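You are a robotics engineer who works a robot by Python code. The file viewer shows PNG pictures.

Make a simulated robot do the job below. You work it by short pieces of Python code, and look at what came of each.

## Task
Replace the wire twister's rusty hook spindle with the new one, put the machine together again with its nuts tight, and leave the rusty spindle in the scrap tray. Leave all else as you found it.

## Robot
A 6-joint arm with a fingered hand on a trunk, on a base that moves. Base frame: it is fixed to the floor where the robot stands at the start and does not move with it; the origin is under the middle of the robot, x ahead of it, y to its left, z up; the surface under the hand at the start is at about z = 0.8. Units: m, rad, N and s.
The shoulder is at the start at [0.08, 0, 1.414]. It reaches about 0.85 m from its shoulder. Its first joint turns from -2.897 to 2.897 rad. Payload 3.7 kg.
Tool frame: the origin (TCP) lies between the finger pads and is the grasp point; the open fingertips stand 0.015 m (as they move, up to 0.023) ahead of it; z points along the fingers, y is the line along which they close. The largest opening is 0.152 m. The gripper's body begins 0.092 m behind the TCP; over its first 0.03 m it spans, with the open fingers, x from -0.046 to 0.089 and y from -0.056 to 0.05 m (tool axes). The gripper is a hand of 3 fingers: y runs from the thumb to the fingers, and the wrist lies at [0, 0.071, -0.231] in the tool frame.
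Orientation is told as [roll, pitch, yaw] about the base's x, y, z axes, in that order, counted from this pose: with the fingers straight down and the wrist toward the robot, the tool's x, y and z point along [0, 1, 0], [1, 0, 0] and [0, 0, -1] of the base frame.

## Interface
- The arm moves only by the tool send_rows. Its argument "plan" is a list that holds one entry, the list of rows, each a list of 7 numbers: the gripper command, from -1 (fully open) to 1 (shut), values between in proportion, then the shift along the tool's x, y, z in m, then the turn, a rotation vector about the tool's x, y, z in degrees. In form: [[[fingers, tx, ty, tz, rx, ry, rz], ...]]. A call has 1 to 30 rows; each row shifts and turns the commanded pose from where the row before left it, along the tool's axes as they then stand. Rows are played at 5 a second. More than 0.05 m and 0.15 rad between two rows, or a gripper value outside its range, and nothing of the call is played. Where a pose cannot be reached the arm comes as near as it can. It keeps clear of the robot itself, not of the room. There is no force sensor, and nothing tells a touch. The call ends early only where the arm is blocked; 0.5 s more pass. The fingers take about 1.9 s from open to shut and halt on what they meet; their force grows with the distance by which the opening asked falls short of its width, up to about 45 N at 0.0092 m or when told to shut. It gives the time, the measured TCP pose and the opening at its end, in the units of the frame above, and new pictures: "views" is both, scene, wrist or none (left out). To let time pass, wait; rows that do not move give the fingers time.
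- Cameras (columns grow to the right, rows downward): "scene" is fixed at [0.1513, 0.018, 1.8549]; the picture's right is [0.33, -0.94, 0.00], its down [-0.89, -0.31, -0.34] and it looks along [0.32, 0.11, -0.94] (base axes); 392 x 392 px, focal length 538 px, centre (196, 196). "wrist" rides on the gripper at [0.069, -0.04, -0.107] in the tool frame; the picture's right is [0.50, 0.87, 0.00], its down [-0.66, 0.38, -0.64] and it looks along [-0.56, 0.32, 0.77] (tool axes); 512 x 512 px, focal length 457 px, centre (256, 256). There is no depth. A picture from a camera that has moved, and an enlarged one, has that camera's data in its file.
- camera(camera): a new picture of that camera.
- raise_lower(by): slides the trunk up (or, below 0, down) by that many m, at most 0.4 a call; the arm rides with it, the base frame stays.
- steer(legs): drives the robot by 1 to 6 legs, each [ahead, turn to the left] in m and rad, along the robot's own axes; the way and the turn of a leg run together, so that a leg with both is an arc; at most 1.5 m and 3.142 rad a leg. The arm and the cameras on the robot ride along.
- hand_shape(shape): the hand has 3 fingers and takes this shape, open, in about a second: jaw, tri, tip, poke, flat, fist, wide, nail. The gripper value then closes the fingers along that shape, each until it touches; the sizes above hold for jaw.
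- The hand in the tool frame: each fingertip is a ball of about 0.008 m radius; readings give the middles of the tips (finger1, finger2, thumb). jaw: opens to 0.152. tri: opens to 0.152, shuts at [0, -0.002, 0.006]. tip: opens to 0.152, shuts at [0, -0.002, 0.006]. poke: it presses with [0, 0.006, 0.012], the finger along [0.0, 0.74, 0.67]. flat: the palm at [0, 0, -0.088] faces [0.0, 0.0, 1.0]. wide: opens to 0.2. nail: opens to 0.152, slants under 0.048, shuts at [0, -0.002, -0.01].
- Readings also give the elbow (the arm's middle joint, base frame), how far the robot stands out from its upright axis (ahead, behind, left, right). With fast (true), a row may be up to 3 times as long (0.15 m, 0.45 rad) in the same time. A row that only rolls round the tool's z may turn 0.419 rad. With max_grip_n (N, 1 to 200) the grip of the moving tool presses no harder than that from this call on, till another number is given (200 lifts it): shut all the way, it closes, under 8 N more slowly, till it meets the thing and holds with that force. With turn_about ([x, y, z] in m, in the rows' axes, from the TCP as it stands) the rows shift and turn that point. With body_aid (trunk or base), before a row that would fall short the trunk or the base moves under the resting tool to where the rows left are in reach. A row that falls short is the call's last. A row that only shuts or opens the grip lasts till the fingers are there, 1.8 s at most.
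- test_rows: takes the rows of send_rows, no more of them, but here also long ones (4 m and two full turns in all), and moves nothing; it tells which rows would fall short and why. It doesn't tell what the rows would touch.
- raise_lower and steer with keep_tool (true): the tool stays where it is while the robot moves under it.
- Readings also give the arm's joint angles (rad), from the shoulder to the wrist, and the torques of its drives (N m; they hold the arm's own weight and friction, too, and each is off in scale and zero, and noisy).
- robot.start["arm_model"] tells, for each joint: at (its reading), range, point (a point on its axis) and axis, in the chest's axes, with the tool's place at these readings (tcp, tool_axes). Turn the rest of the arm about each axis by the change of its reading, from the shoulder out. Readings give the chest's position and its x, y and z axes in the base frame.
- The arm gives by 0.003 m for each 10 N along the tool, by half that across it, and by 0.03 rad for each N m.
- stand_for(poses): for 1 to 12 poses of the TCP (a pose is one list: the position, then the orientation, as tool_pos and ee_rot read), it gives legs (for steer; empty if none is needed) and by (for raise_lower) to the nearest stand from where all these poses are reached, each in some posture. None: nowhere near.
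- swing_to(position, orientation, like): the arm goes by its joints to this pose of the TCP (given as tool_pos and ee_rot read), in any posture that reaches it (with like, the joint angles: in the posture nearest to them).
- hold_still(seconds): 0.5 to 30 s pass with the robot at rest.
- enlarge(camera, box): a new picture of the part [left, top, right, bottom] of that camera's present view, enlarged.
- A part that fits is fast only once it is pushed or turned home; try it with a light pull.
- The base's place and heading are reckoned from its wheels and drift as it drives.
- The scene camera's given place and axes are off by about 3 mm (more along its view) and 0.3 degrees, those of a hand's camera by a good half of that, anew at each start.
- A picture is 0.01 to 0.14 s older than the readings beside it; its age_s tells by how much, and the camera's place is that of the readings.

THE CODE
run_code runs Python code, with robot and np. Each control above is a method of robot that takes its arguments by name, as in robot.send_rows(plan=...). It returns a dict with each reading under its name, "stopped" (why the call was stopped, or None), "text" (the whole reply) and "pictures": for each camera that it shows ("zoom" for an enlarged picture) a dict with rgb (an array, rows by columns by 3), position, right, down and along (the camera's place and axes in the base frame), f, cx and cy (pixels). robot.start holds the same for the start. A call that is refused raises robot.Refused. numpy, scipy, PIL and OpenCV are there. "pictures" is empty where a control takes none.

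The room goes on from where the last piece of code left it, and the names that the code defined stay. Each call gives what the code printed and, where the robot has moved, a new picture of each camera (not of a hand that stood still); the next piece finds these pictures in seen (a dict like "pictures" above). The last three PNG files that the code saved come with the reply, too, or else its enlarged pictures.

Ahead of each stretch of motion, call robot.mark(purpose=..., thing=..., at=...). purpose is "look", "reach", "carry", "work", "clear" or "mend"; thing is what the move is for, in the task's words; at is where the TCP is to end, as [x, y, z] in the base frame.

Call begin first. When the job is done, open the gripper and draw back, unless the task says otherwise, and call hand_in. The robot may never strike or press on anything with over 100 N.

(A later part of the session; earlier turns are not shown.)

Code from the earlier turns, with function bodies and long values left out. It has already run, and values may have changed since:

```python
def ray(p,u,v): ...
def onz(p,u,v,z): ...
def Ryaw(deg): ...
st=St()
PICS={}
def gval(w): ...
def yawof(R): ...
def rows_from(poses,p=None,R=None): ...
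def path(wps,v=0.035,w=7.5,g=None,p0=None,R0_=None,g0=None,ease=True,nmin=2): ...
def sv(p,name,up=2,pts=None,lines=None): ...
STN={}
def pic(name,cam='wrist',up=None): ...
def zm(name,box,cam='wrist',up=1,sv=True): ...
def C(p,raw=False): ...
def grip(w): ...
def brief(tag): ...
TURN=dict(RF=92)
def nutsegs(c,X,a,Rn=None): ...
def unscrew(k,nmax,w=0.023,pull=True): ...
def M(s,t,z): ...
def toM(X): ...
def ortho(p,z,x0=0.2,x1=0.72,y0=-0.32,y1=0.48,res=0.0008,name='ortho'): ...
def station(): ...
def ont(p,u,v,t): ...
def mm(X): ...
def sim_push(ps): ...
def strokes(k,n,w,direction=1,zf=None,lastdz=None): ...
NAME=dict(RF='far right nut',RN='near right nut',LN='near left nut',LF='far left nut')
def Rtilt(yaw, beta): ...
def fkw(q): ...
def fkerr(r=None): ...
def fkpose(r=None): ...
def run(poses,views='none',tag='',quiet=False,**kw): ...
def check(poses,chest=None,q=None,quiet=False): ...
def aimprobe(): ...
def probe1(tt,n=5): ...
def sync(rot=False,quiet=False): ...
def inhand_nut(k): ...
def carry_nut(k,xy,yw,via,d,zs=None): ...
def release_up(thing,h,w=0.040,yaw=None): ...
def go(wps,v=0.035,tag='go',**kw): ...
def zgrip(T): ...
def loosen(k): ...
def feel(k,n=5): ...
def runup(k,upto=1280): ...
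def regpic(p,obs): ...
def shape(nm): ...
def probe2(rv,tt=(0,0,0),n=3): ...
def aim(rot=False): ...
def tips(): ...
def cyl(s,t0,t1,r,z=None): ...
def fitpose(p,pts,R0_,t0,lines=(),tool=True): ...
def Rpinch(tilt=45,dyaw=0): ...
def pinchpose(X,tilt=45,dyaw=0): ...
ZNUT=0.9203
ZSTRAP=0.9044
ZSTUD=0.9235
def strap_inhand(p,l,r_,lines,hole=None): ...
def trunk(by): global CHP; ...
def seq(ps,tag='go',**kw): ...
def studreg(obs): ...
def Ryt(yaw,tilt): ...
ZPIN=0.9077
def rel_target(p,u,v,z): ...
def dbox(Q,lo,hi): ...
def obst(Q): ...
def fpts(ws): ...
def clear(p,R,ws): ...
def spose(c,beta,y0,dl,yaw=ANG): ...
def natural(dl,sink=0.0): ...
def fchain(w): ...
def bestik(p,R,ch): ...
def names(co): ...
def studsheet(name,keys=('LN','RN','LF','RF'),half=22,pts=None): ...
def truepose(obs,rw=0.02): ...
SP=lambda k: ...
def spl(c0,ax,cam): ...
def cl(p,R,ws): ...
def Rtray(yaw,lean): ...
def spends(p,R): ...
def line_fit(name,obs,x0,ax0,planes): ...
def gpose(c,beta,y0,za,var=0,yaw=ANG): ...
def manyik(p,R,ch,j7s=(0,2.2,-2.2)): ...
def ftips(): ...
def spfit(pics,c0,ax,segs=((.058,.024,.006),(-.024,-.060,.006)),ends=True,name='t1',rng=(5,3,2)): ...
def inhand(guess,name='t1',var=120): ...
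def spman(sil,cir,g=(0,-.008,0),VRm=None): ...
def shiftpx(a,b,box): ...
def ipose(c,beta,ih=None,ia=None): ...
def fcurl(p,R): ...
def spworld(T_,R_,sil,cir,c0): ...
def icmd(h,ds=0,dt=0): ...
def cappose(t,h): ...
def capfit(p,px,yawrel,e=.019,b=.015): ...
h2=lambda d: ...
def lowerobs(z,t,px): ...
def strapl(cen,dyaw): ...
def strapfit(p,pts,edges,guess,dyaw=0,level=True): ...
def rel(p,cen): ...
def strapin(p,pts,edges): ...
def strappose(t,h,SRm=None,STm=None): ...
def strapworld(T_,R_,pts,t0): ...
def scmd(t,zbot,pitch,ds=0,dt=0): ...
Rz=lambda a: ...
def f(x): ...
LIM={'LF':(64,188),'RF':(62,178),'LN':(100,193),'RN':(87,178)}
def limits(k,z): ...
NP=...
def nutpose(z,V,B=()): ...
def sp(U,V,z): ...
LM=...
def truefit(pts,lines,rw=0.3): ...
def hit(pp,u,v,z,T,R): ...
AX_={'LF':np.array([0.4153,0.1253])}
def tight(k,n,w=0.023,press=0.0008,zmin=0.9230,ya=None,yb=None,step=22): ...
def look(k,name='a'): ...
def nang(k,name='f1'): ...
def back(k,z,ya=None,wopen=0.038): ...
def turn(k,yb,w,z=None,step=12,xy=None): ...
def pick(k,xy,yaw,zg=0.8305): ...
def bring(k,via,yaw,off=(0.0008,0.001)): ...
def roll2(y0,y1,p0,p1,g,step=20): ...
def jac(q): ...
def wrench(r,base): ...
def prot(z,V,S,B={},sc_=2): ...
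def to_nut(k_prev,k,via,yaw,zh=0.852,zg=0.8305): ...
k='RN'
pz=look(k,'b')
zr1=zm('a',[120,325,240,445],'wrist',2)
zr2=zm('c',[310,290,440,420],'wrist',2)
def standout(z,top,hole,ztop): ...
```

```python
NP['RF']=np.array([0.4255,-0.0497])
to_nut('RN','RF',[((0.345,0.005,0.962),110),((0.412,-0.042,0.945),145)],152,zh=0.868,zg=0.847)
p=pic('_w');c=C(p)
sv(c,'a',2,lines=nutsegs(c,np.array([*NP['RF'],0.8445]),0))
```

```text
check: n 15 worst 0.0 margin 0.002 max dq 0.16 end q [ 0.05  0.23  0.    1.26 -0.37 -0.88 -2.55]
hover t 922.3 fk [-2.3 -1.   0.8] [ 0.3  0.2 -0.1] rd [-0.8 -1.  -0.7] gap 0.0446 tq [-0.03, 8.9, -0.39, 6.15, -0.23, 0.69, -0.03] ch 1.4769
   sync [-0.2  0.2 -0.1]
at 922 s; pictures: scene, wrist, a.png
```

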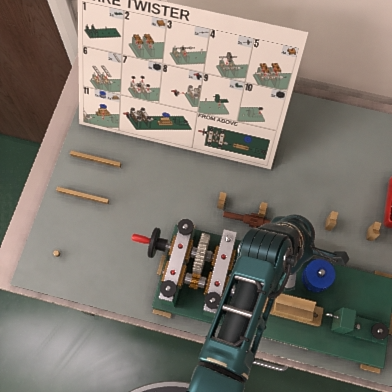

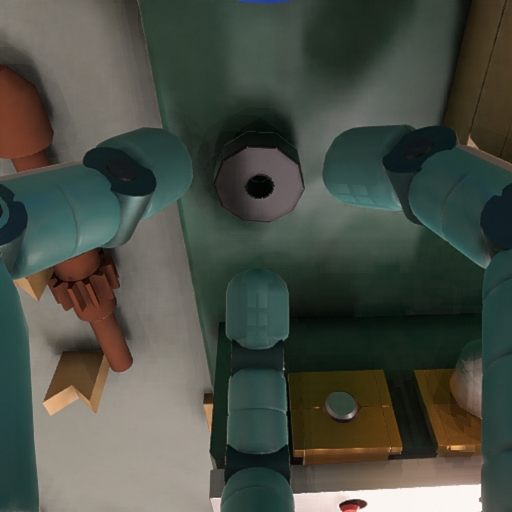

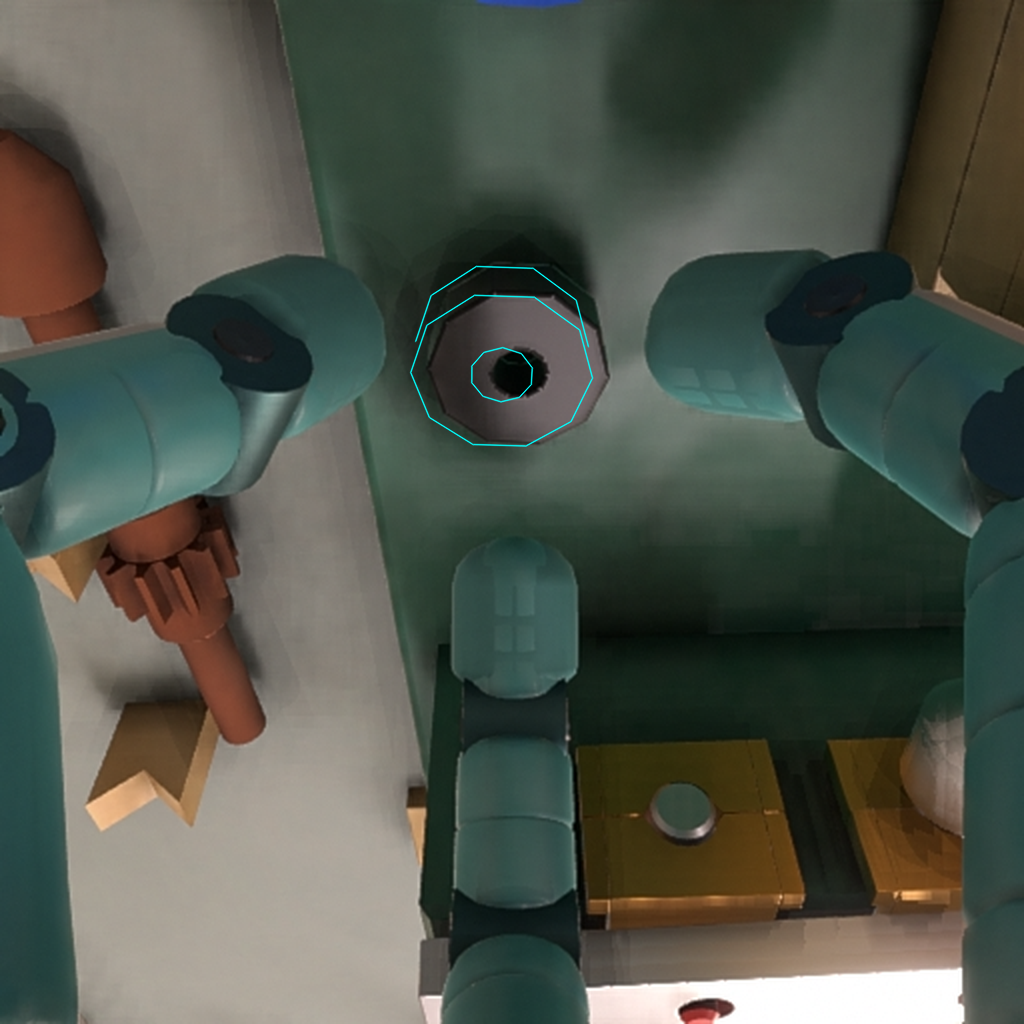

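```python
pRFh=p;zRS=zm('_r',[0,40,200,420-180]) ;zRS2=zm('_r2',[0,220,200,420])
t_=rel_target(p,260,186,0.8445);print(t_,st.p)
pick('RF',t_[:2],152,0.8467)
bring('RF',[((0.4245,-0.042,0.93),158),((0.423,0.01,0.96),170)],178,off=(0.0015,0.0022))
z1=zm('a',[186,110,336,260],'wrist',2)
```

```text
seen at [ 51.  -94.6 844.5] station-aim [-2.  -1.   0.5]
[ 0.4244 -0.0493  0.8445] [ 0.4253 -0.0495  0.8679]
  check: n 5 worst 0.0 margin 0.462 max dq 0.04 end q [ 0.04  0.25  0.    1.15 -0.4  -0.79 -2.51]
grip nut t 924.6 fk [-3.  -1.7  1. ] [ 0.2  0.2 -0.1] rd [-0.4 -1.8 -0.9] gap 0.0273 tq [0.16, 9.33, -0.32, 4.74, -0.21, 0.47, -0.1] ch 1.4769
   rho [19.3 21.1 17.9] z [3.7 5.  4.8] ang [ 32. 151. -88.]
  check: n 9 worst 0.0 margin 0.04 max dq 0.13 end q [-0.13  0.2   0.    1.61 -0.12 -1.12 -2.96]
carry nut t 926.9 fk [-2.8 -1.2  0.4] [-0.1 -0.2  0.1] rd [-1.4 -1.7 -1. ] gap 0.0273 tq [0.05, 8.93, -0.07, 4.74, 0.07, 0.65, -0.08] ch 1.4769
   sync [-0.  -0.1 -0.1] 
   rho [19.3 21.1 17.9] z [3.7 5.  4.8] ang [ 32. 151. -88.]
at 927 s; pictures: scene, wrist, _r.png, _r2.png, a.png
```

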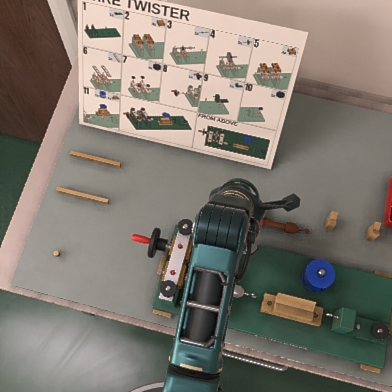

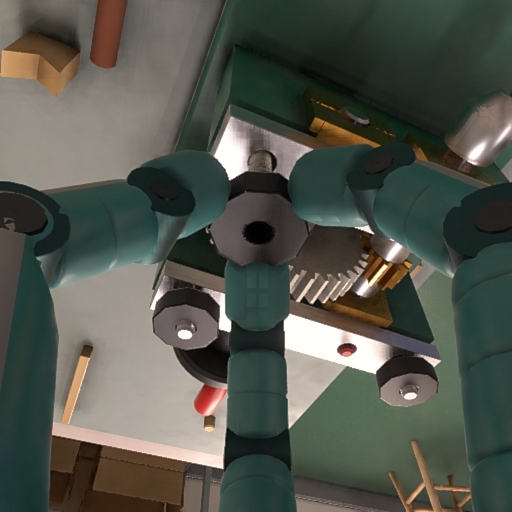

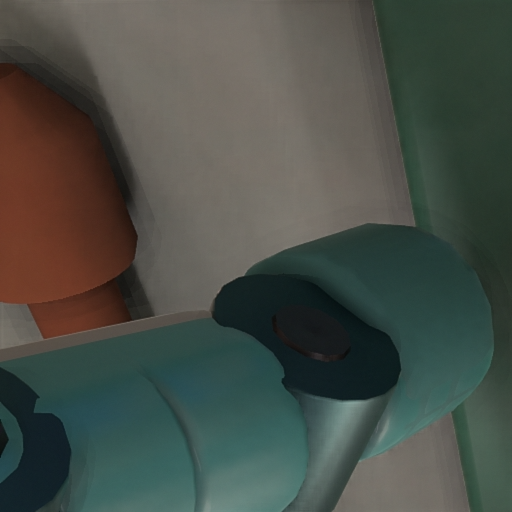

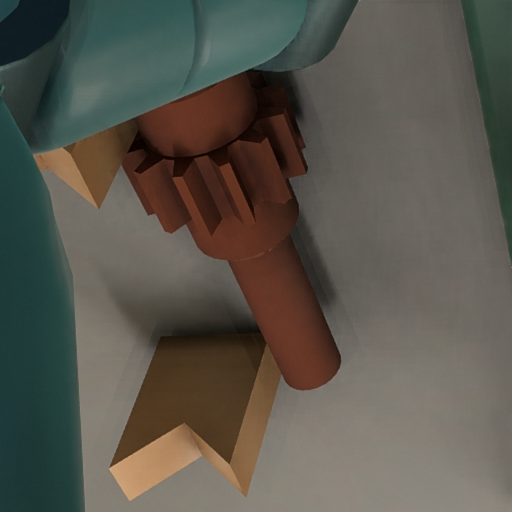

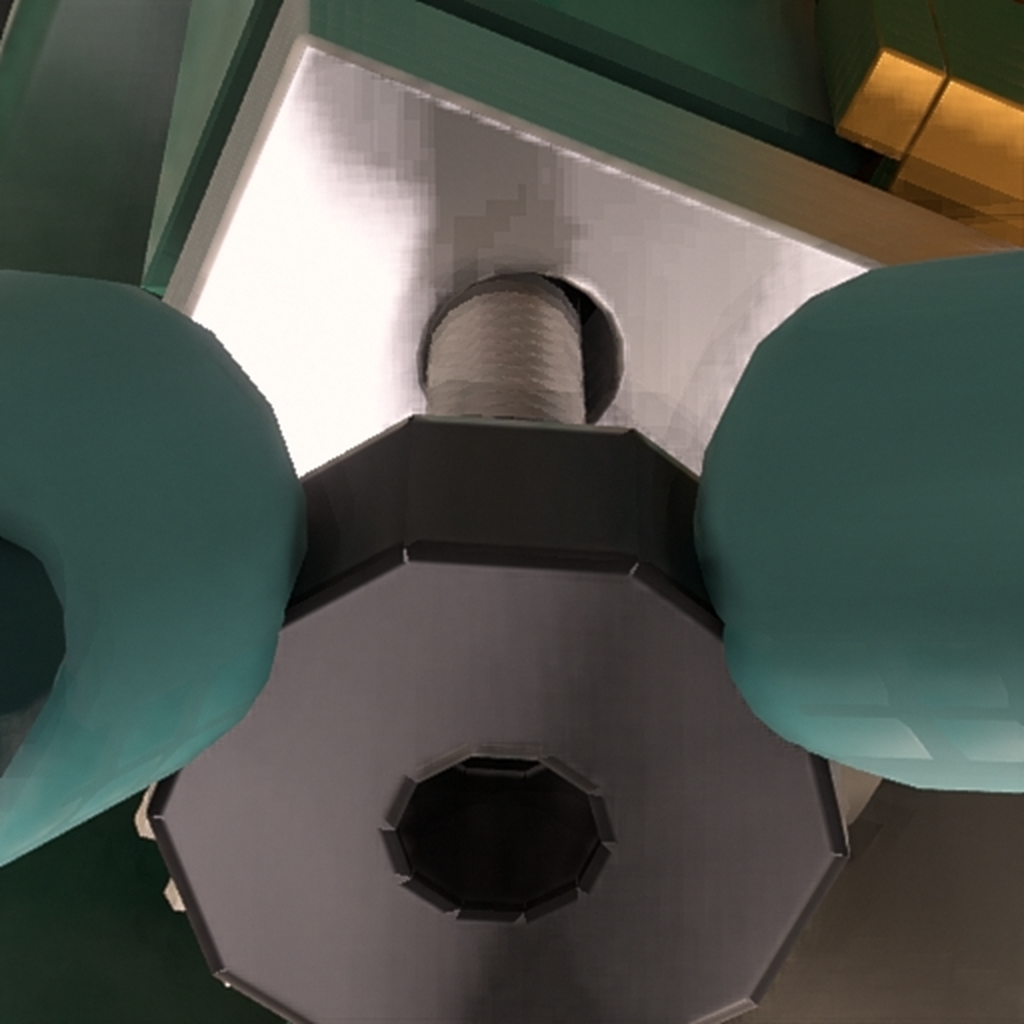

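```python
z2=zm('a',[145,280,225,360]);z3=zm('b',[368,340,448,420])
N,NR=nutpose(z1,{0:(405,548),1:(637,562),3:(849,855),4:(755,1005),7:(217,974),8:(150,817)},{0:(412,417),1:(633,429)})
```

```text
res 2.3 top-stn [-0.9  0.8  0.2] tilt [-2.2 -0.3] ang 24.899999999999977 bottom-stn [ -0.9   0.2 -15.8]
at 927 s; pictures: a.png, b.png
```

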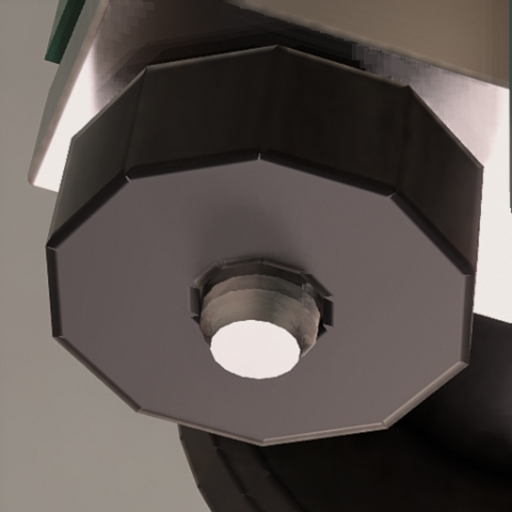

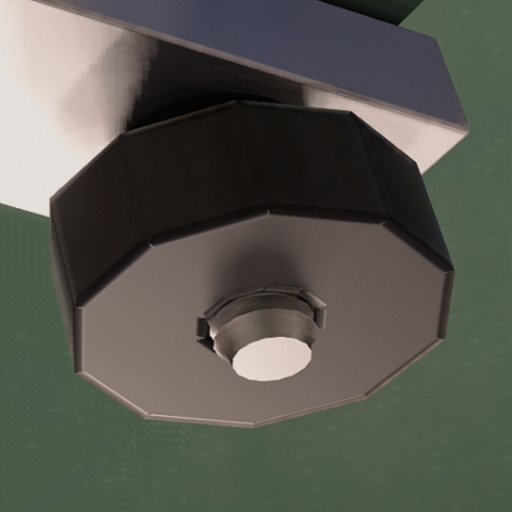

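```python
Tt,Rt=truefit([(z2,LM['LF'],255,349),(z3,LM['LN'],272,358),(z1,LM['cRF2']+[0,0,.0012],305/2,43/2)],[])
print('TCP',Tt,'aim',st.p,'stn',STN[z1['stn']][0])
print('stud base',hit(z1,505/2,350/2,ZSTRAP+.001,Tt,Rt),'map',LM['RF'])
for dz in (0.001,0,-0.001): print('nut top',hit(z1,497/2,835/2,Tt[2]+dz,Tt,Rt))
```

```text
true-stn [ 1.7 -1.4 -0.3] rot [0.17 0.07 0.03] res 0.58
TCP [0.4226 0.0441 0.9469] aim [0.4233 0.0466 0.9469] stn [0.4209 0.0455 0.9471]
stud base [0.4216 0.0442 0.9054] map [0.4212 0.0449 0.9235]
nut top [0.4221 0.0442 0.9479]
nut top [0.4218 0.0449 0.9469]
nut top [0.4214 0.0456 0.9459]
at 927 s; pictures: none, as the robot has not moved
```

```python
k='RF';xy=st.p[:2]+[-0.0005,0.0003]
ps=[(np.array([*xy,z]),Ryaw(178),st.g) for z in (0.9445,0.9415,0.939,0.9365,0.935)]
seq(ps,'nut on');ftips()
z1b=zm('a',[186,110,336,260],'wrist',1)
```

```text
check: n 5 worst 0.0 margin 0.046 max dq 0.02 end q [-0.14  0.19  0.    1.57 -0.12 -1.08 -2.95]
nut on t 928.4 fk [-1.3 -0.6  3.6] [-0.1 -0.4 -0.1] rd [-0.  -1.7  3.5] gap 0.0276 tq [-1.13, 6.92, -0.22, 3.25, 0.54, 0.43, 0.07] ch 1.4769
   rho [19.3 21.1 17.9] z [3.7 5.  4.8] ang [ 32. 151. -88.]
at 928 s; pictures: scene, wrist, a.png
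```

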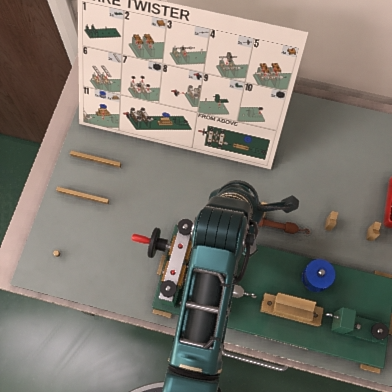

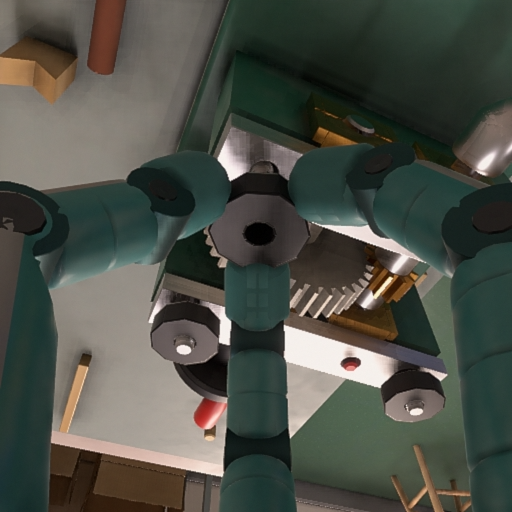

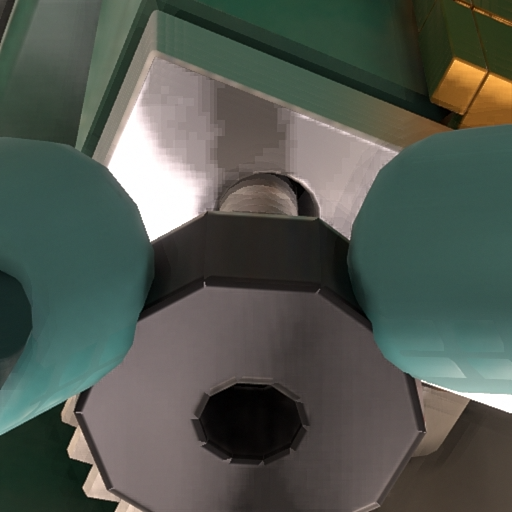

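```python
z1=zm('a',[186,110,336,260],'wrist',2);z2=zm('b',[145,295,225,375]);z3=zm('c',[374,356,454,436])
```

```text
at 928 s; pictures: a.png, b.png, c.png
```

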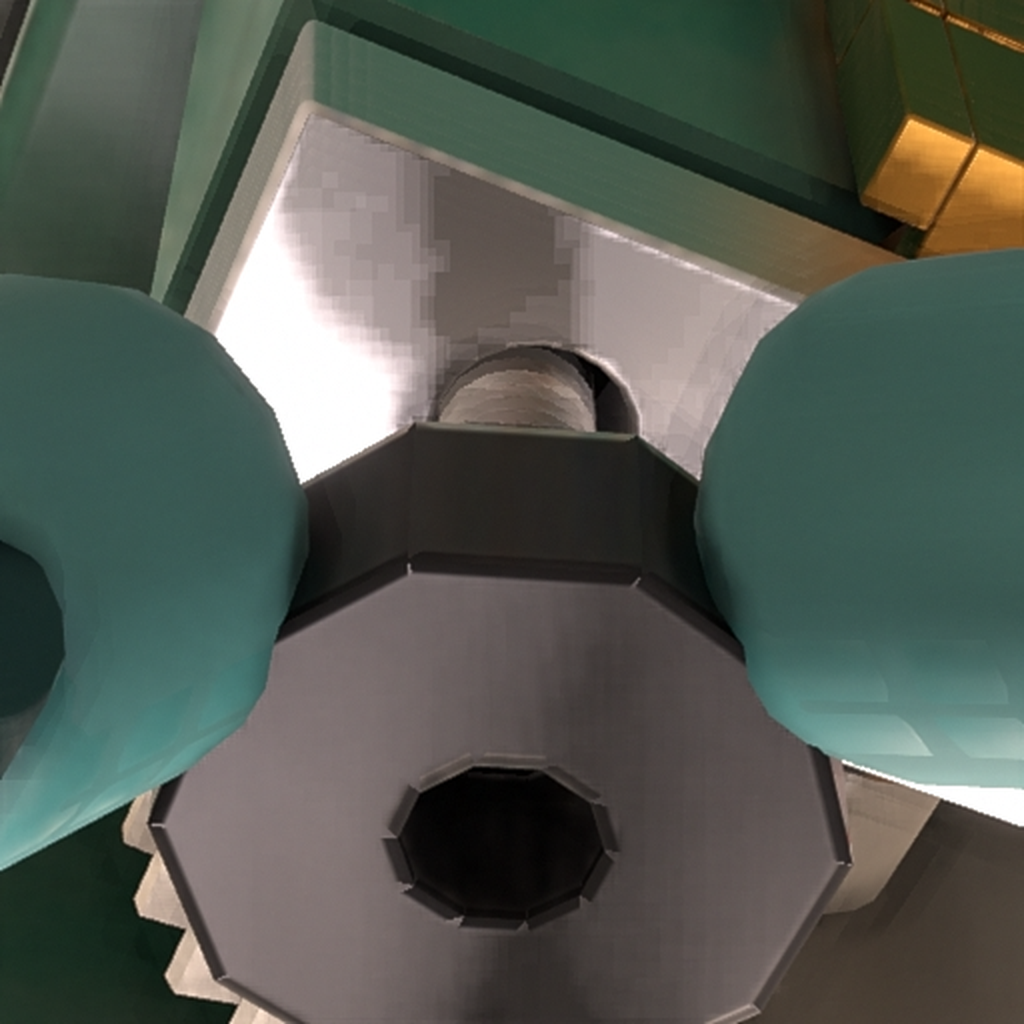

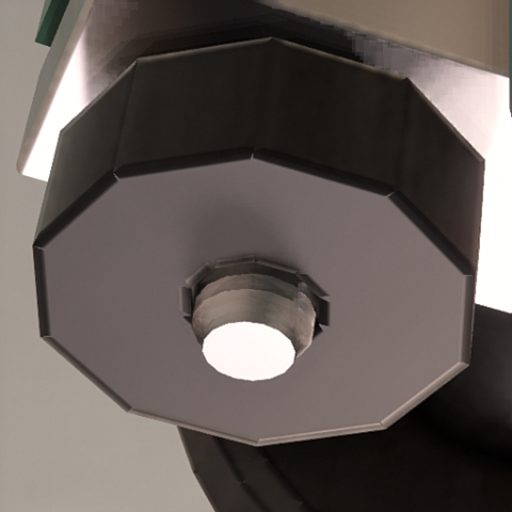

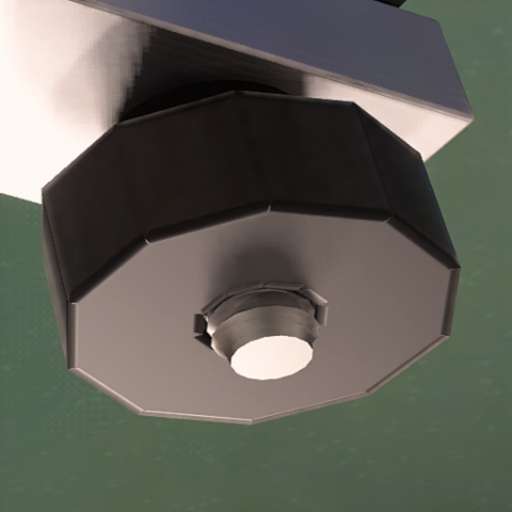

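```python
N,NR=nutpose(z1,{0:(409,561),1:(641,574),3:(851,864),4:(757,1011),7:(218,979),8:(150,825)},{0:(415,423),1:(637,435)})
Tt,Rt=truefit([(z2,LM['LF'],248.5,350.5),(z3,LM['LN'],272,357.5),(z1,LM['cRF2']+[0,0,.0012],311/2,107/2)],[])
S_=STN[z1['stn']];print('TCP',Tt,'aim',st.p,'stn',S_[0])
print('stud base',hit(z1,518/2,420/2,ZSTRAP+.001,Tt,Rt),'map',LM['RF'])
Nw=Tt+Rt@S_[1].T@(N-S_[0]);ax_=Rt@S_[1].T@NR[:,2];print('nut top',Nw,'bottom',Nw-0.016*ax_,ax_)
```

```text
res 2.8 top-stn [-1.   0.8  0.8] tilt [-3.3 -1.1] ang 24.600000000000023 bottom-stn [ -0.7  -0.2 -15.2]
true-stn [ 1.3 -1.4  0.7] rot [0.16 0.05 0.15] res 0.54
TCP [0.4229 0.0448 0.9384] aim [0.4228 0.0469 0.935 ] stn [0.4216 0.0462 0.9377]
stud base [0.4218 0.044  0.9054] map [0.4212 0.0449 0.9235]
nut top [0.4219 0.0455 0.9392] bottom [0.4222 0.0447 0.9232] [-0.0192  0.0546  0.9983]
at 928 s; pictures: none, as the robot has not moved
```

```python
xy=np.array([0.4238,0.0455])
ps=[(np.array([*xy,z]),Ryaw(178),st.g) for z in (0.9378,0.9372,0.9355,0.934)]
seq(ps,'nut on');ftips()
z1b=zm('a',[186,110,336,260],'wrist',1)
```

```text
check: n 4 worst 0.0 margin 0.045 max dq 0.02 end q [-0.13  0.19  0.    1.56 -0.12 -1.07 -2.96]
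nut on t 929.7 fk [-2.7 -1.3  1.1] [ 0.  -0.2 -0. ] rd [-1.  -2.  -1.5] gap 0.0276 tq [-0.14, 8.77, -0.3, 5.7, -0.04, 0.67, -0.05] ch 1.4772
   rho [19.3 21.1 17.9] z [3.7 5.  4.8] ang [ 32. 151. -88.]
at 930 s; pictures: scene, wrist, a.png
```

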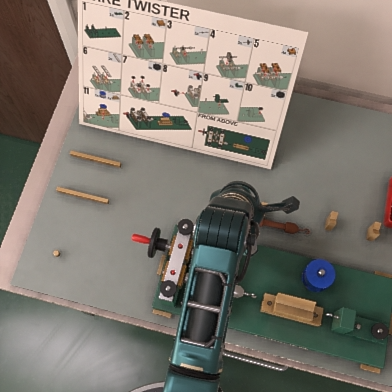

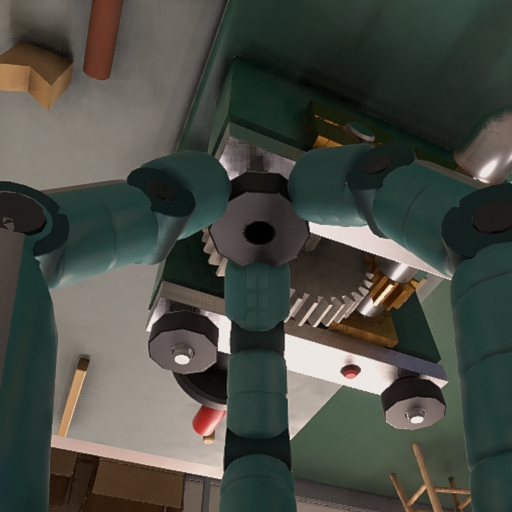

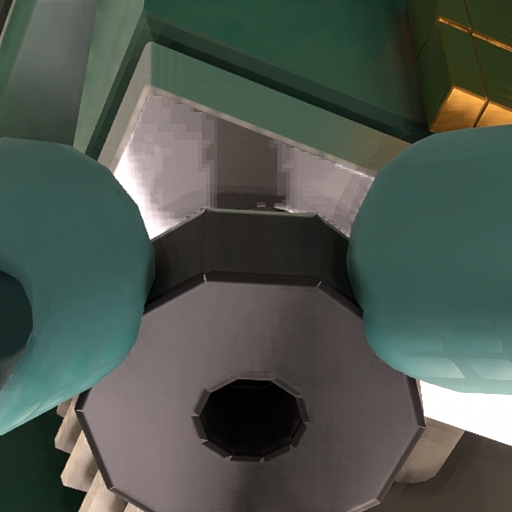

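```python
AX_[k]=np.array([0.4229,0.0457])
ps=[(np.array([*xy,z]),Ryaw(178),st.g) for z in (0.9305,0.9275,0.9252,0.924)]
seq(ps,'nut seat')
robot.mark(purpose='work',thing=NAME[k],at=[*AX_[k],0.922])
ps=roll2(178,62,st.p,[*(AX_[k]+[-0.0005,-0.0005]),0.9238],st.g)
seq(ps,'stroke1');ftips()
TURN[k]=1360
pz=look(k,'a')
tight(k,2);ftips();sync();pz=look(k,'b')
```

```text
check: n 4 worst 0.0 margin 0.048 max dq 0.03 end q [-0.13  0.19  0.    1.53 -0.12 -1.03 -2.95]
nut seat t 931.0 fk [-2.4 -1.6  2.4] [-0.1 -0.3 -0. ] rd [-1.  -0.7  1. ] gap 0.0273 tq [-0.61, 7.42, -0.83, 3.46, 0.56, 0.4, 0.07] ch 1.4788
  check: n 7 worst 0.0 margin 0.079 max dq 0.4 end q [-0.23  0.59  0.    0.89 -0.54 -1.93 -0.93]
stroke1 t 932.9 fk [-3.  -1.   1.7] [-0.2  0.   0.2] rd [-2.9 -1.6  0.6] gap 0.0274 tq [-0.4, 13.64, -0.53, 3.92, 0.24, 0.49, 0.01] ch 1.4766
   rho [19.4 19.8 17.9] z [5.  6.1 4.8] ang [ 31. 150. -88.]
RF 1128 t 943.6 fk [-3.3 -2.1  0.1] [-0.4 -0.   0.1] rd [-2.1 -2.8 -1.6] gap 0.027 tq [-0.29, 13.83, -1.05, 4.85, 0.17, 0.16, -0.13] ch 1.4772
   rho [19.3 19.8 18.5] z [5.2 6.1 5.1] ang [ 33. 150. -90.]
   sync [0.1 0.  0.1]
at 944 s; pictures: scene, wrist, a.png, b.png
```

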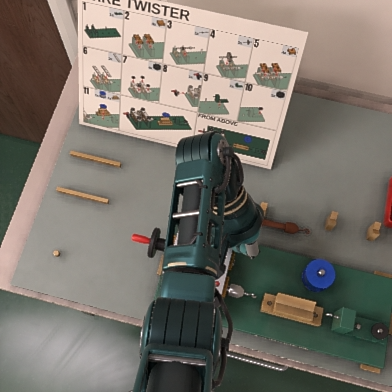

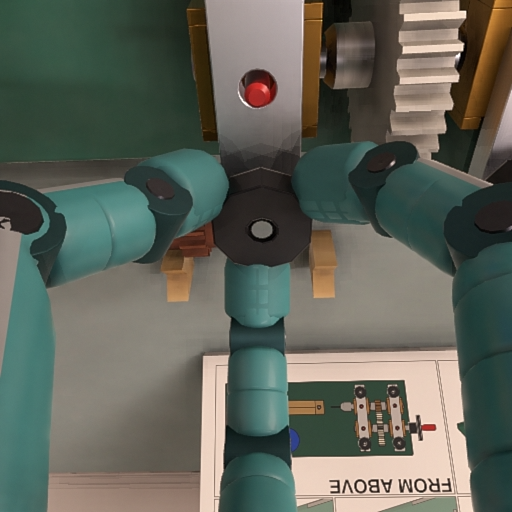

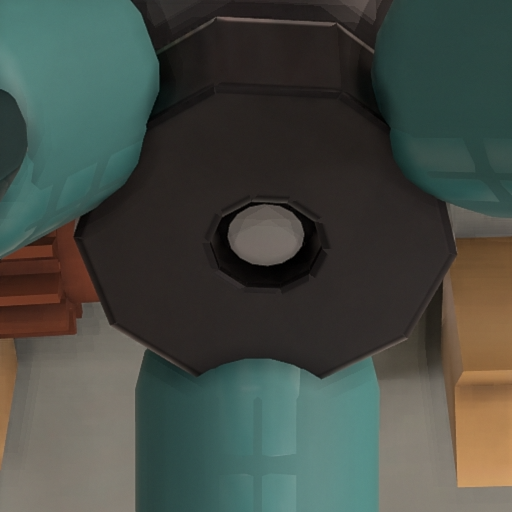

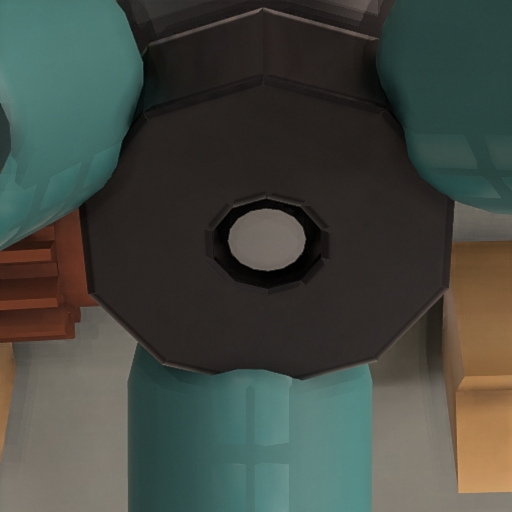

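```python
def backposes(k,z,ya,wopen=0.038,ypin=125):
    y0=yawof(st.R);ps=grip(wopen) if st.g>gval(wopen)+1e-6 else []
    rr=roll2(y0,ya,st.p,[*AX_[k],z],gval(wopen),step=20)
    zs=[max(p_[2],0.9248-max(0,abs((yawof(R_)-ypin+180)%360-180)-14)*0.00008) for p_,R_,g_ in rr];zs[-1]=z
    return ps+[(np.array([p_[0],p_[1],z_]),R_,g_) for (p_,R_,g_),z_ in zip(rr,zs)]
def tight2(k,n,w=0.023,zmin=0.9226,press=0.0008):
    sp_,sR,sg=st.p.copy(),st.R.copy(),st.g;ps=[];T=TURN[k];b,a=LIM[k]
    for i in range(n):
        z=max(zmin,ZNUT+T/360*0.00125+0.0008);z1_=max(zmin-0.0003,z+(b-a)/360*0.00125-press)
        q=backposes(k,z,a);q+=[(q[-1][0],q[-1][1],gval(w))];q+=roll2(a,b,q[-1][0],[*AX_[k],z1_],gval(w),step=22)
        ps+=q;st.p,st.R,st.g=q[-1];T+=b-a
    st.p,st.R,st.g=sp_,sR,sg
    assert check(ps,quiet=True)[0]<5e-4
    assert np.linalg.norm(np.array(rows_from(ps))[:,1:4],axis=1).max()<0.00195
    run(ps,tag='t'+k,quiet=True);TURN[k]=T;brief('%s %d'%(k,T))
TURN[k]=1080
for i in range(3):
    tight2(k,3);ftips();sync()
    if st.r['finger_gap']>0.032: break
nang(k,'a');pz=look(k,'b')
```

```text
RF 732 t 958.9 fk [-3.8 -1.9 -0.3] [-0.4 -0.2  0.1] rd [-3.  -2.5 -1.7] gap 0.0286 tq [-0.15, 15.08, -0.59, 4.45, -0.45, 0.57, 0.12] ch 1.477
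   rho [19.7 20.7 18.2] z [4.6 3.6 4.1] ang [ 28. 151. -91.]
   sync [0.1 0.1 0.1] 
RF 384 t 974.4 fk [-3.2 -1.8 -1. ] [-0.1 -0.2  0. ] rd [-0.1 -2.2 -2.4] gap 0.0281 tq [-0.71, 14.11, -0.25, 4.37, 0.24, -0.34, -0.3] ch 1.4768
   rho [20.5 18.2 18.2] z [5.2 4.8 4.1] ang [ 30. 150. -91.]
   sync [ 0.1  0.1 -0.1] 
RF 36 t 990.4 fk [-4.3 -1.6 -0.7] [-0.3  0.2 -0. ] rd [-2.6 -2.4 -1.2] gap 0.0271 tq [0.0, 15.47, -0.42, 5.7, -0.29, 0.36, 0.05] ch 1.4764
   rho [19.9 19.6 17.8] z [5.1 4.6 5.1] ang [ 30. 151. -91.]
   sync [0.1 0.1 0.3] 
RF fit [0.919, 13.6, 1.0, 0.072] yaw 62.0
at 990 s; pictures: scene, wrist, a.png, b.png
```

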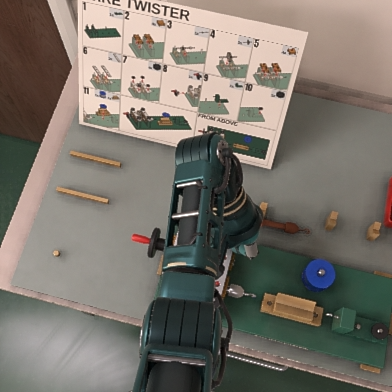

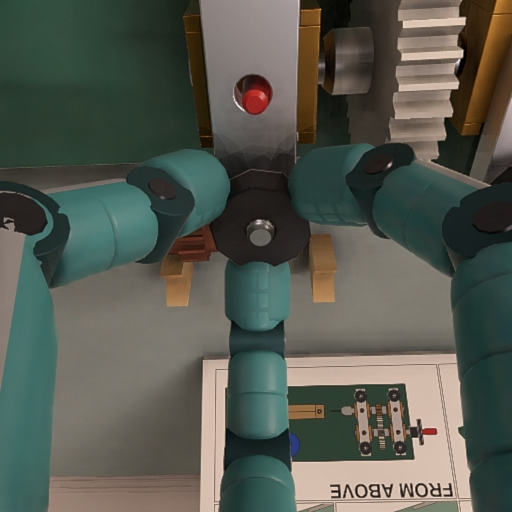

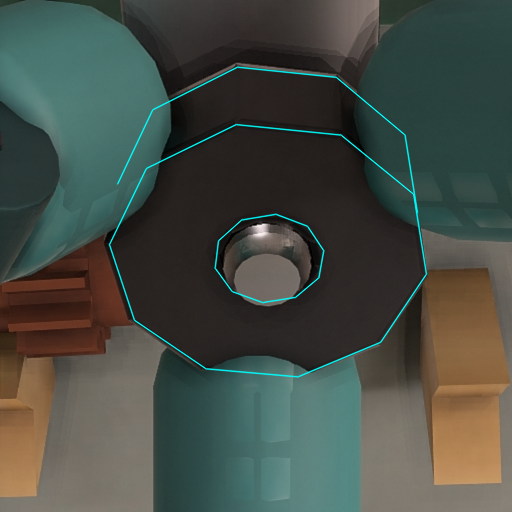

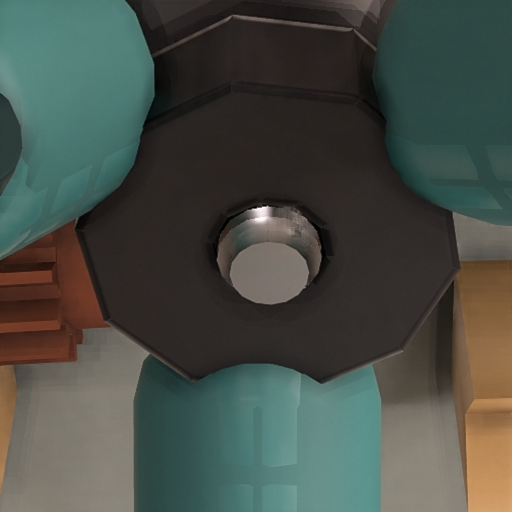

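```python
prot(pz,{0:(231,85),1:(361,96),3:(458,268),4:(403,351),7:(107,318),8:(76,232)},(269,272.5),{0:(233,16),1:(353,29)})
AX_[k]=np.array([0.4233,0.0460])
ps=backposes(k,0.9215,178);assert check(ps,quiet=True)[0]<5e-4;run(ps,tag='backRF',quiet=True);brief('back');baseRF=np.array(st.r['joint torques'])
nang(k,'a')
turn(k,124,0.018,0.9218,step=12);nang(k,'b')
print(wrench(st.r,np.array([-.3,11,0,5.0,-.42,.2,-.11])))
```

```text
res 3.4 top-stn [ 0.8  0.9 -0. ] tilt [-0.3  0.5] ang 12.900000000000006 bottom-stn [  0.6   0.8 -16. ]
   protrusion 2.77
back t 993.3 fk [-2.3 -1.2  0.3] [-0.  -0.  -0.1] rd [-0.8 -0.7 -0.4] gap 0.0378 tq [0.29, 8.42, -0.72, 5.25, 0.0, 0.75, -0.05] ch 1.4768
RF fit [0.9226, 14.6, 2.2, 0.11] yaw 177.9
turn t 995.6 fk [-3.1 -1.  -1.3] [-0.  -0.1  0.2] rd [-2.1 -1.2 -3.1] gap 0.0261 tq [0.86, 13.14, -0.06, 6.54, -0.89, 0.87, 0.23] ch 1.4769
   rho [18.7 18.3 19. ] z [4.6 5.5 5.1] ang [ 31. 150. -90.]
RF fit [0.9204, 31.8, 1.1, 0.086] yaw 124.1
(array([ 3.44, -1.54,  1.64,  0.16, -0.03, -0.11]), array([1.39, 0.95, 1.55, 0.24, 0.27, 0.13]))
at 996 s; pictures: scene, wrist, a.png, b.png
```

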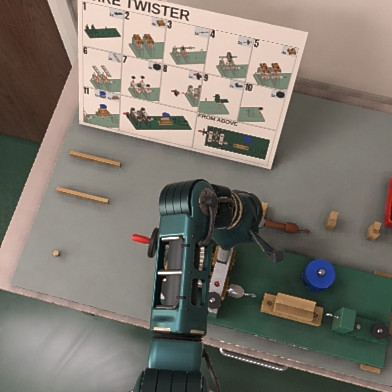

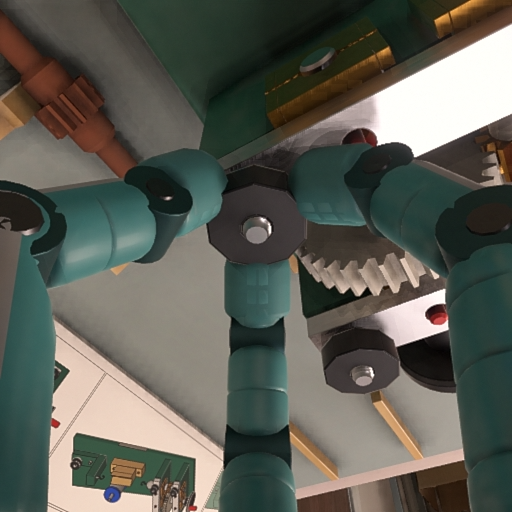

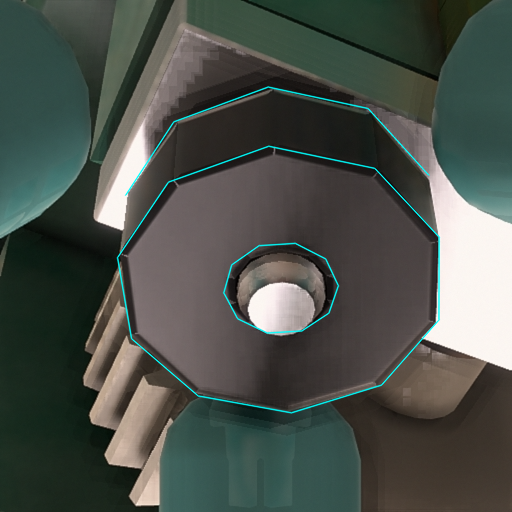

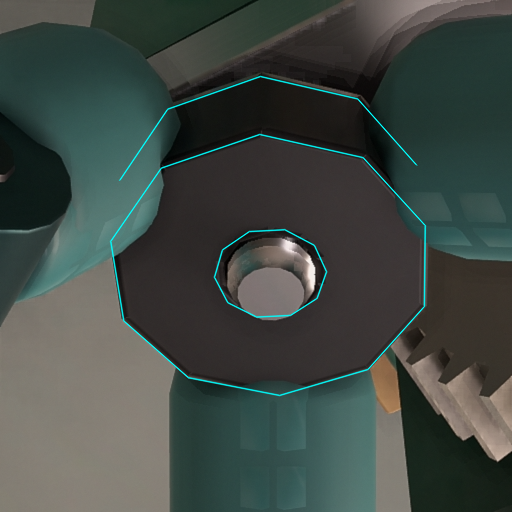

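```python
turn(k,68,0.018,0.9220,step=12);nang(k,'b')
print(wrench(st.r,np.array([-.3,14,0,4.6,-.35,-.1,-.11])))
```

```text
turn t 997.3 fk [-3.6 -1.  -1.2] [-0.2  0.4  0.1] rd [-1.5 -0.6 -2.8] gap 0.0261 tq [0.06, 15.12, -0.53, 5.71, -0.73, -0.29, 0.08] ch 1.4752
   rho [18.7 18.3 19. ] z [4.6 5.5 5.1] ang [ 31. 150. -90.]
RF fit [0.9181, 12.8, 0.6, 0.065] yaw 68.1
(array([ 0.02, -0.62,  3.46, -0.03, -0.07, -0.15]), array([1.26, 0.91, 1.37, 0.22, 0.28, 0.13]))
at 997 s; pictures: scene, wrist, b.png
```

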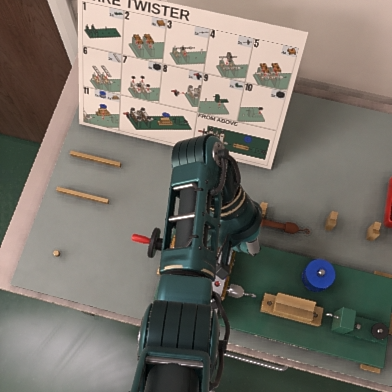

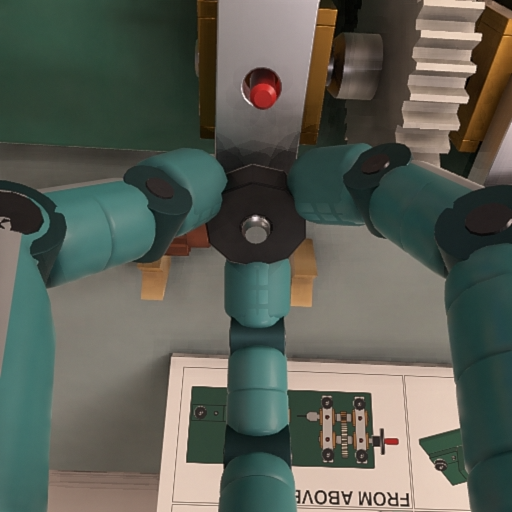

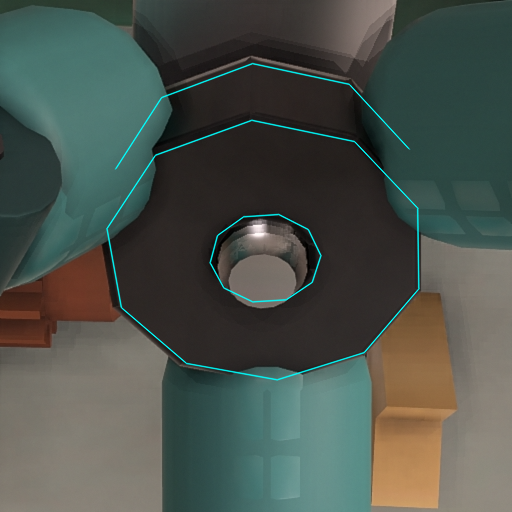

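```python
sync()
ps=backposes(k,0.9215,178,wopen=0.042);assert check(ps,quiet=True)[0]<5e-4;run(ps,tag='backRF',quiet=True);brief('back')
nang(k,'a')
turn(k,124,0.018,0.9218,step=12);nang(k,'b')
print(wrench(st.r,np.array([-.3,11,0,5.0,-.42,.2,-.11])))
```

```text
sync [-0.1  0.  -0.1] 
back t 1000.3 fk [-2.1 -0.7  0.9] [-0.  -0.3 -0.1] rd [-1.5 -0.7 -0.1] gap 0.0433 tq [0.08, 8.5, -0.44, 5.63, -0.1, 0.65, -0.07] ch 1.4762
RF fit [0.9226, 12.9, 1.5, 0.119] yaw 177.8
turn t 1002.5 fk [-3.3 -2.1 -1.2] [-0.2  0.   0.8] rd [-1.8 -3.6 -3.4] gap 0.0281 tq [-2.22, 12.12, -0.57, 5.44, 0.39, 0.08, 0.31] ch 1.4786
   rho [18.3 19.6 17. ] z [3.8 4.9 4.4] ang [ 32. 152. -92.]
RF fit [0.9222, 35.6, 2.2, 0.076] yaw 124.6
(array([-0.93,  4.76,  1.97, -0.12, -0.  , -0.36]), array([1.39, 0.95, 1.55, 0.24, 0.27, 0.13]))
at 1003 s; pictures: scene, wrist, a.png, b.png
```

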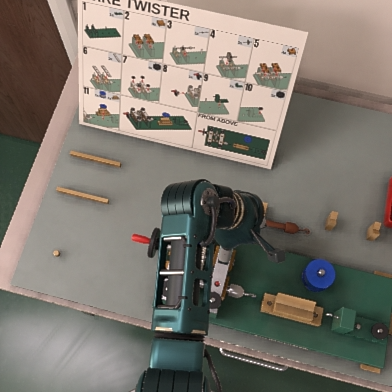

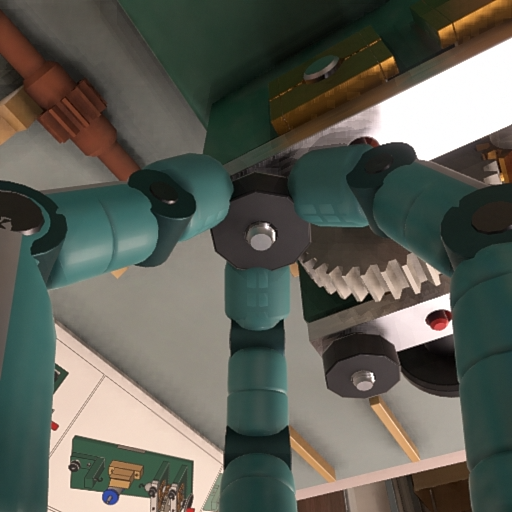

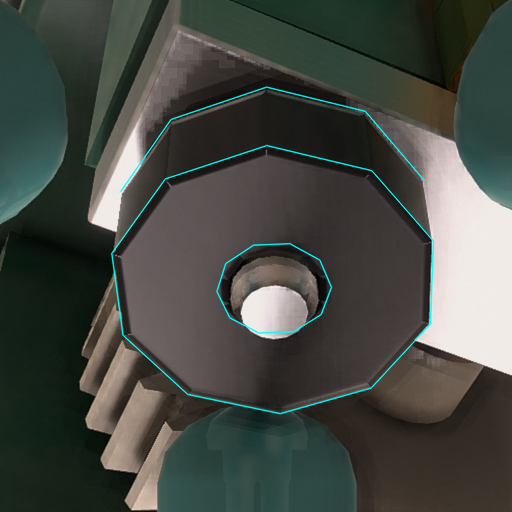

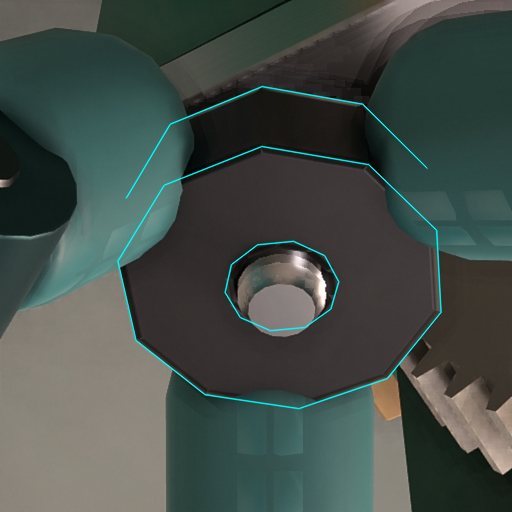

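```python
turn(k,96,0.018,0.9220,step=8);nang(k,'b')
print(wrench(st.r,np.array([-.3,12.5,0,4.8,-.42,.05,-.11])))
```

```text
turn t 1004.0 fk [-4.1 -2.5 -2.1] [-0.1  0.2  0.8] rd [-2.3 -3.  -2.4] gap 0.0281 tq [-0.62, 13.89, -0.84, 5.69, -0.09, 0.15, 0.45] ch 1.477
   rho [18.3 19.6 17. ] z [3.8 4.9 4.4] ang [ 32. 152. -92.]
RF fit [0.9202, 13.0, 1.7, 0.077] yaw 96.6
(array([ 1.4 ,  2.12,  0.97,  0.02, -0.02, -0.51]), array([1.31, 0.93, 1.44, 0.23, 0.27, 0.13]))
at 1004 s; pictures: scene, wrist, b.png
```

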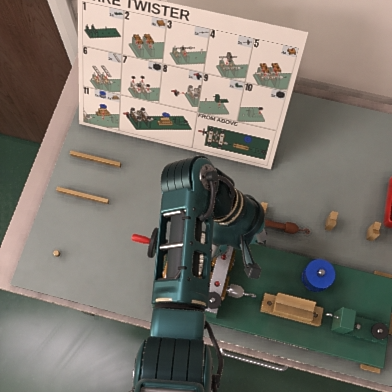

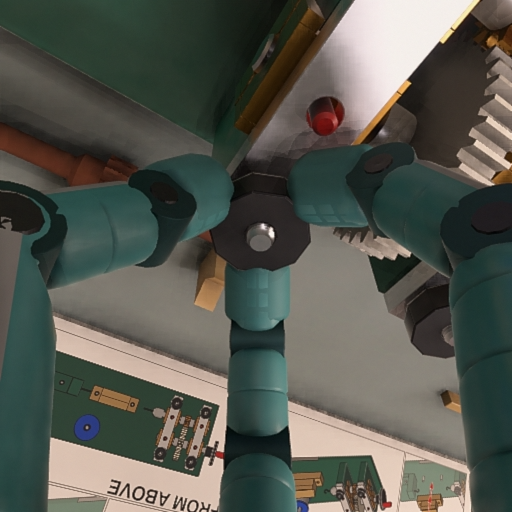

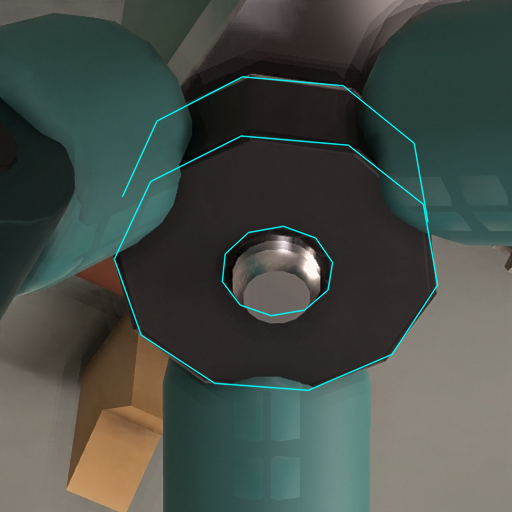

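```python
turn(k,66,0.018,0.9222,step=8);nang(k,'b')
print(wrench(st.r,np.array([-.3,14,0,4.6,-.35,-.1,-.11])));pz=look(k,'a')
```

```text
turn t 1005.5 fk [-4.5 -1.4 -2.3] [0.1 0.1 1.6] rd [-3.3 -1.9 -3.7] gap 0.0284 tq [-0.03, 15.86, -0.3, 4.83, -0.35, 0.13, 0.6] ch 1.4774
   rho [18.3 19.6 17.7] z [3.8 4.9 3.8] ang [ 32. 152. -90.]
RF fit [0.9203, 24.4, 0.6, 0.073] yaw 67.2
(array([ 2.72,  0.89, -0.22, -0.1 ,  0.04, -0.65]), array([1.26, 0.91, 1.37, 0.22, 0.28, 0.13]))
at 1005 s; pictures: scene, wrist, b.png, a.png
```

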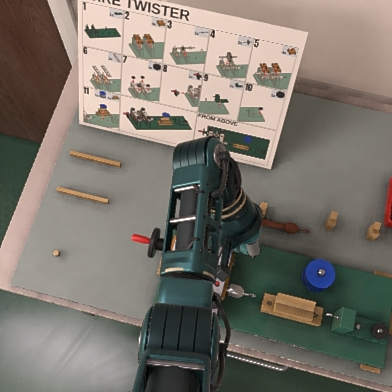

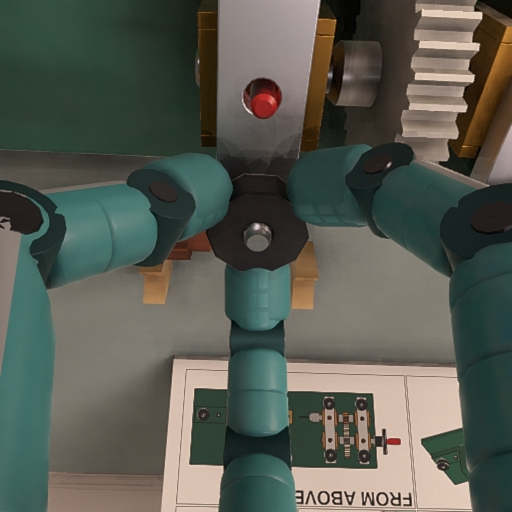

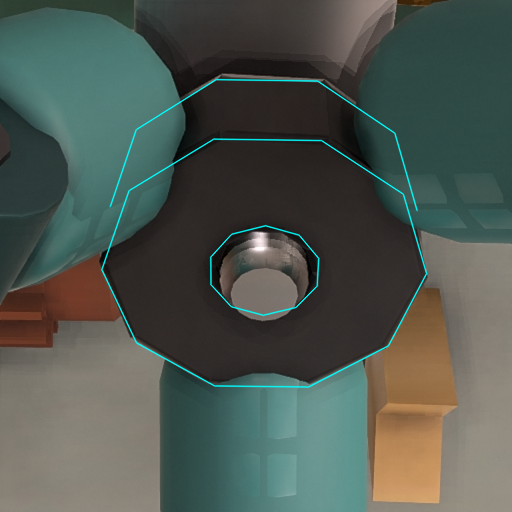

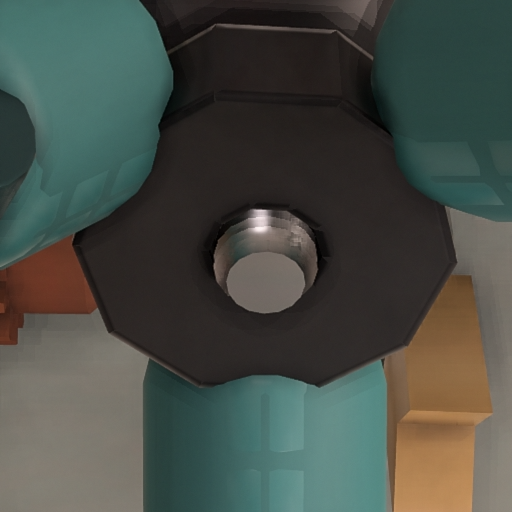

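```python
sync(quiet=True)
x0=st.p.copy();G_=gval(0.046)
robot.mark(purpose='clear',thing=NAME['RF'],at=[*x0[:2],0.947])
ps=[(x0+[0,0,0.0008],st.R,G_)]+[(x0+[0,0,h],st.R,G_) for h in (0.008,0.020)];n0=len(ps)
k='RN';AX_[k]=np.array([0.3080,0.0360])
ps+=path([((0.395,0.043,0.957),85),((0.33,0.038,0.957),140),((*AX_[k],0.943),160,gval(0.044),0.02),((*AX_[k],0.932),160,gval(0.042),0.012),((*AX_[k],0.9218),160,gval(0.042),0.006)],p0=ps[-1][0],R0_=ps[-1][1],g0=G_,v=0.035)
assert check(ps)[0]<5e-4
t=robot.test_rows(plan=[rows_from(ps[:30])])['text'];assert 'every row' in t,t
run(ps[:n0],tag='clear',quiet=True)
robot.mark(purpose='reach',thing=NAME[k],at=[*AX_[k],0.9218])
run(ps[n0:],tag='reach RN',quiet=True);brief('at RN');sync();baseRN=np.array(st.r['joint torques'])
nang(k,'a')
```

```text
check: n 20 worst 0.0 margin 0.03 max dq 0.15 end q [-0.24 -0.12  0.    1.89 -0.39 -1.19 -2.52]
at RN t 1011.2 fk [-3.7 -1.6 -0.3] [-0.1  0.1 -0. ] rd [-1.1 -2.3 -0.4] gap 0.0424 tq [-0.05, 5.1, -0.71, 5.11, -0.15, 0.57, -0.25] ch 1.4767
   sync [-0.  -0.   0.1] 
RN fit [0.9221, 8.2, 1.8, 0.128] yaw 159.9
at 1011 s; pictures: scene, wrist, a.png
```

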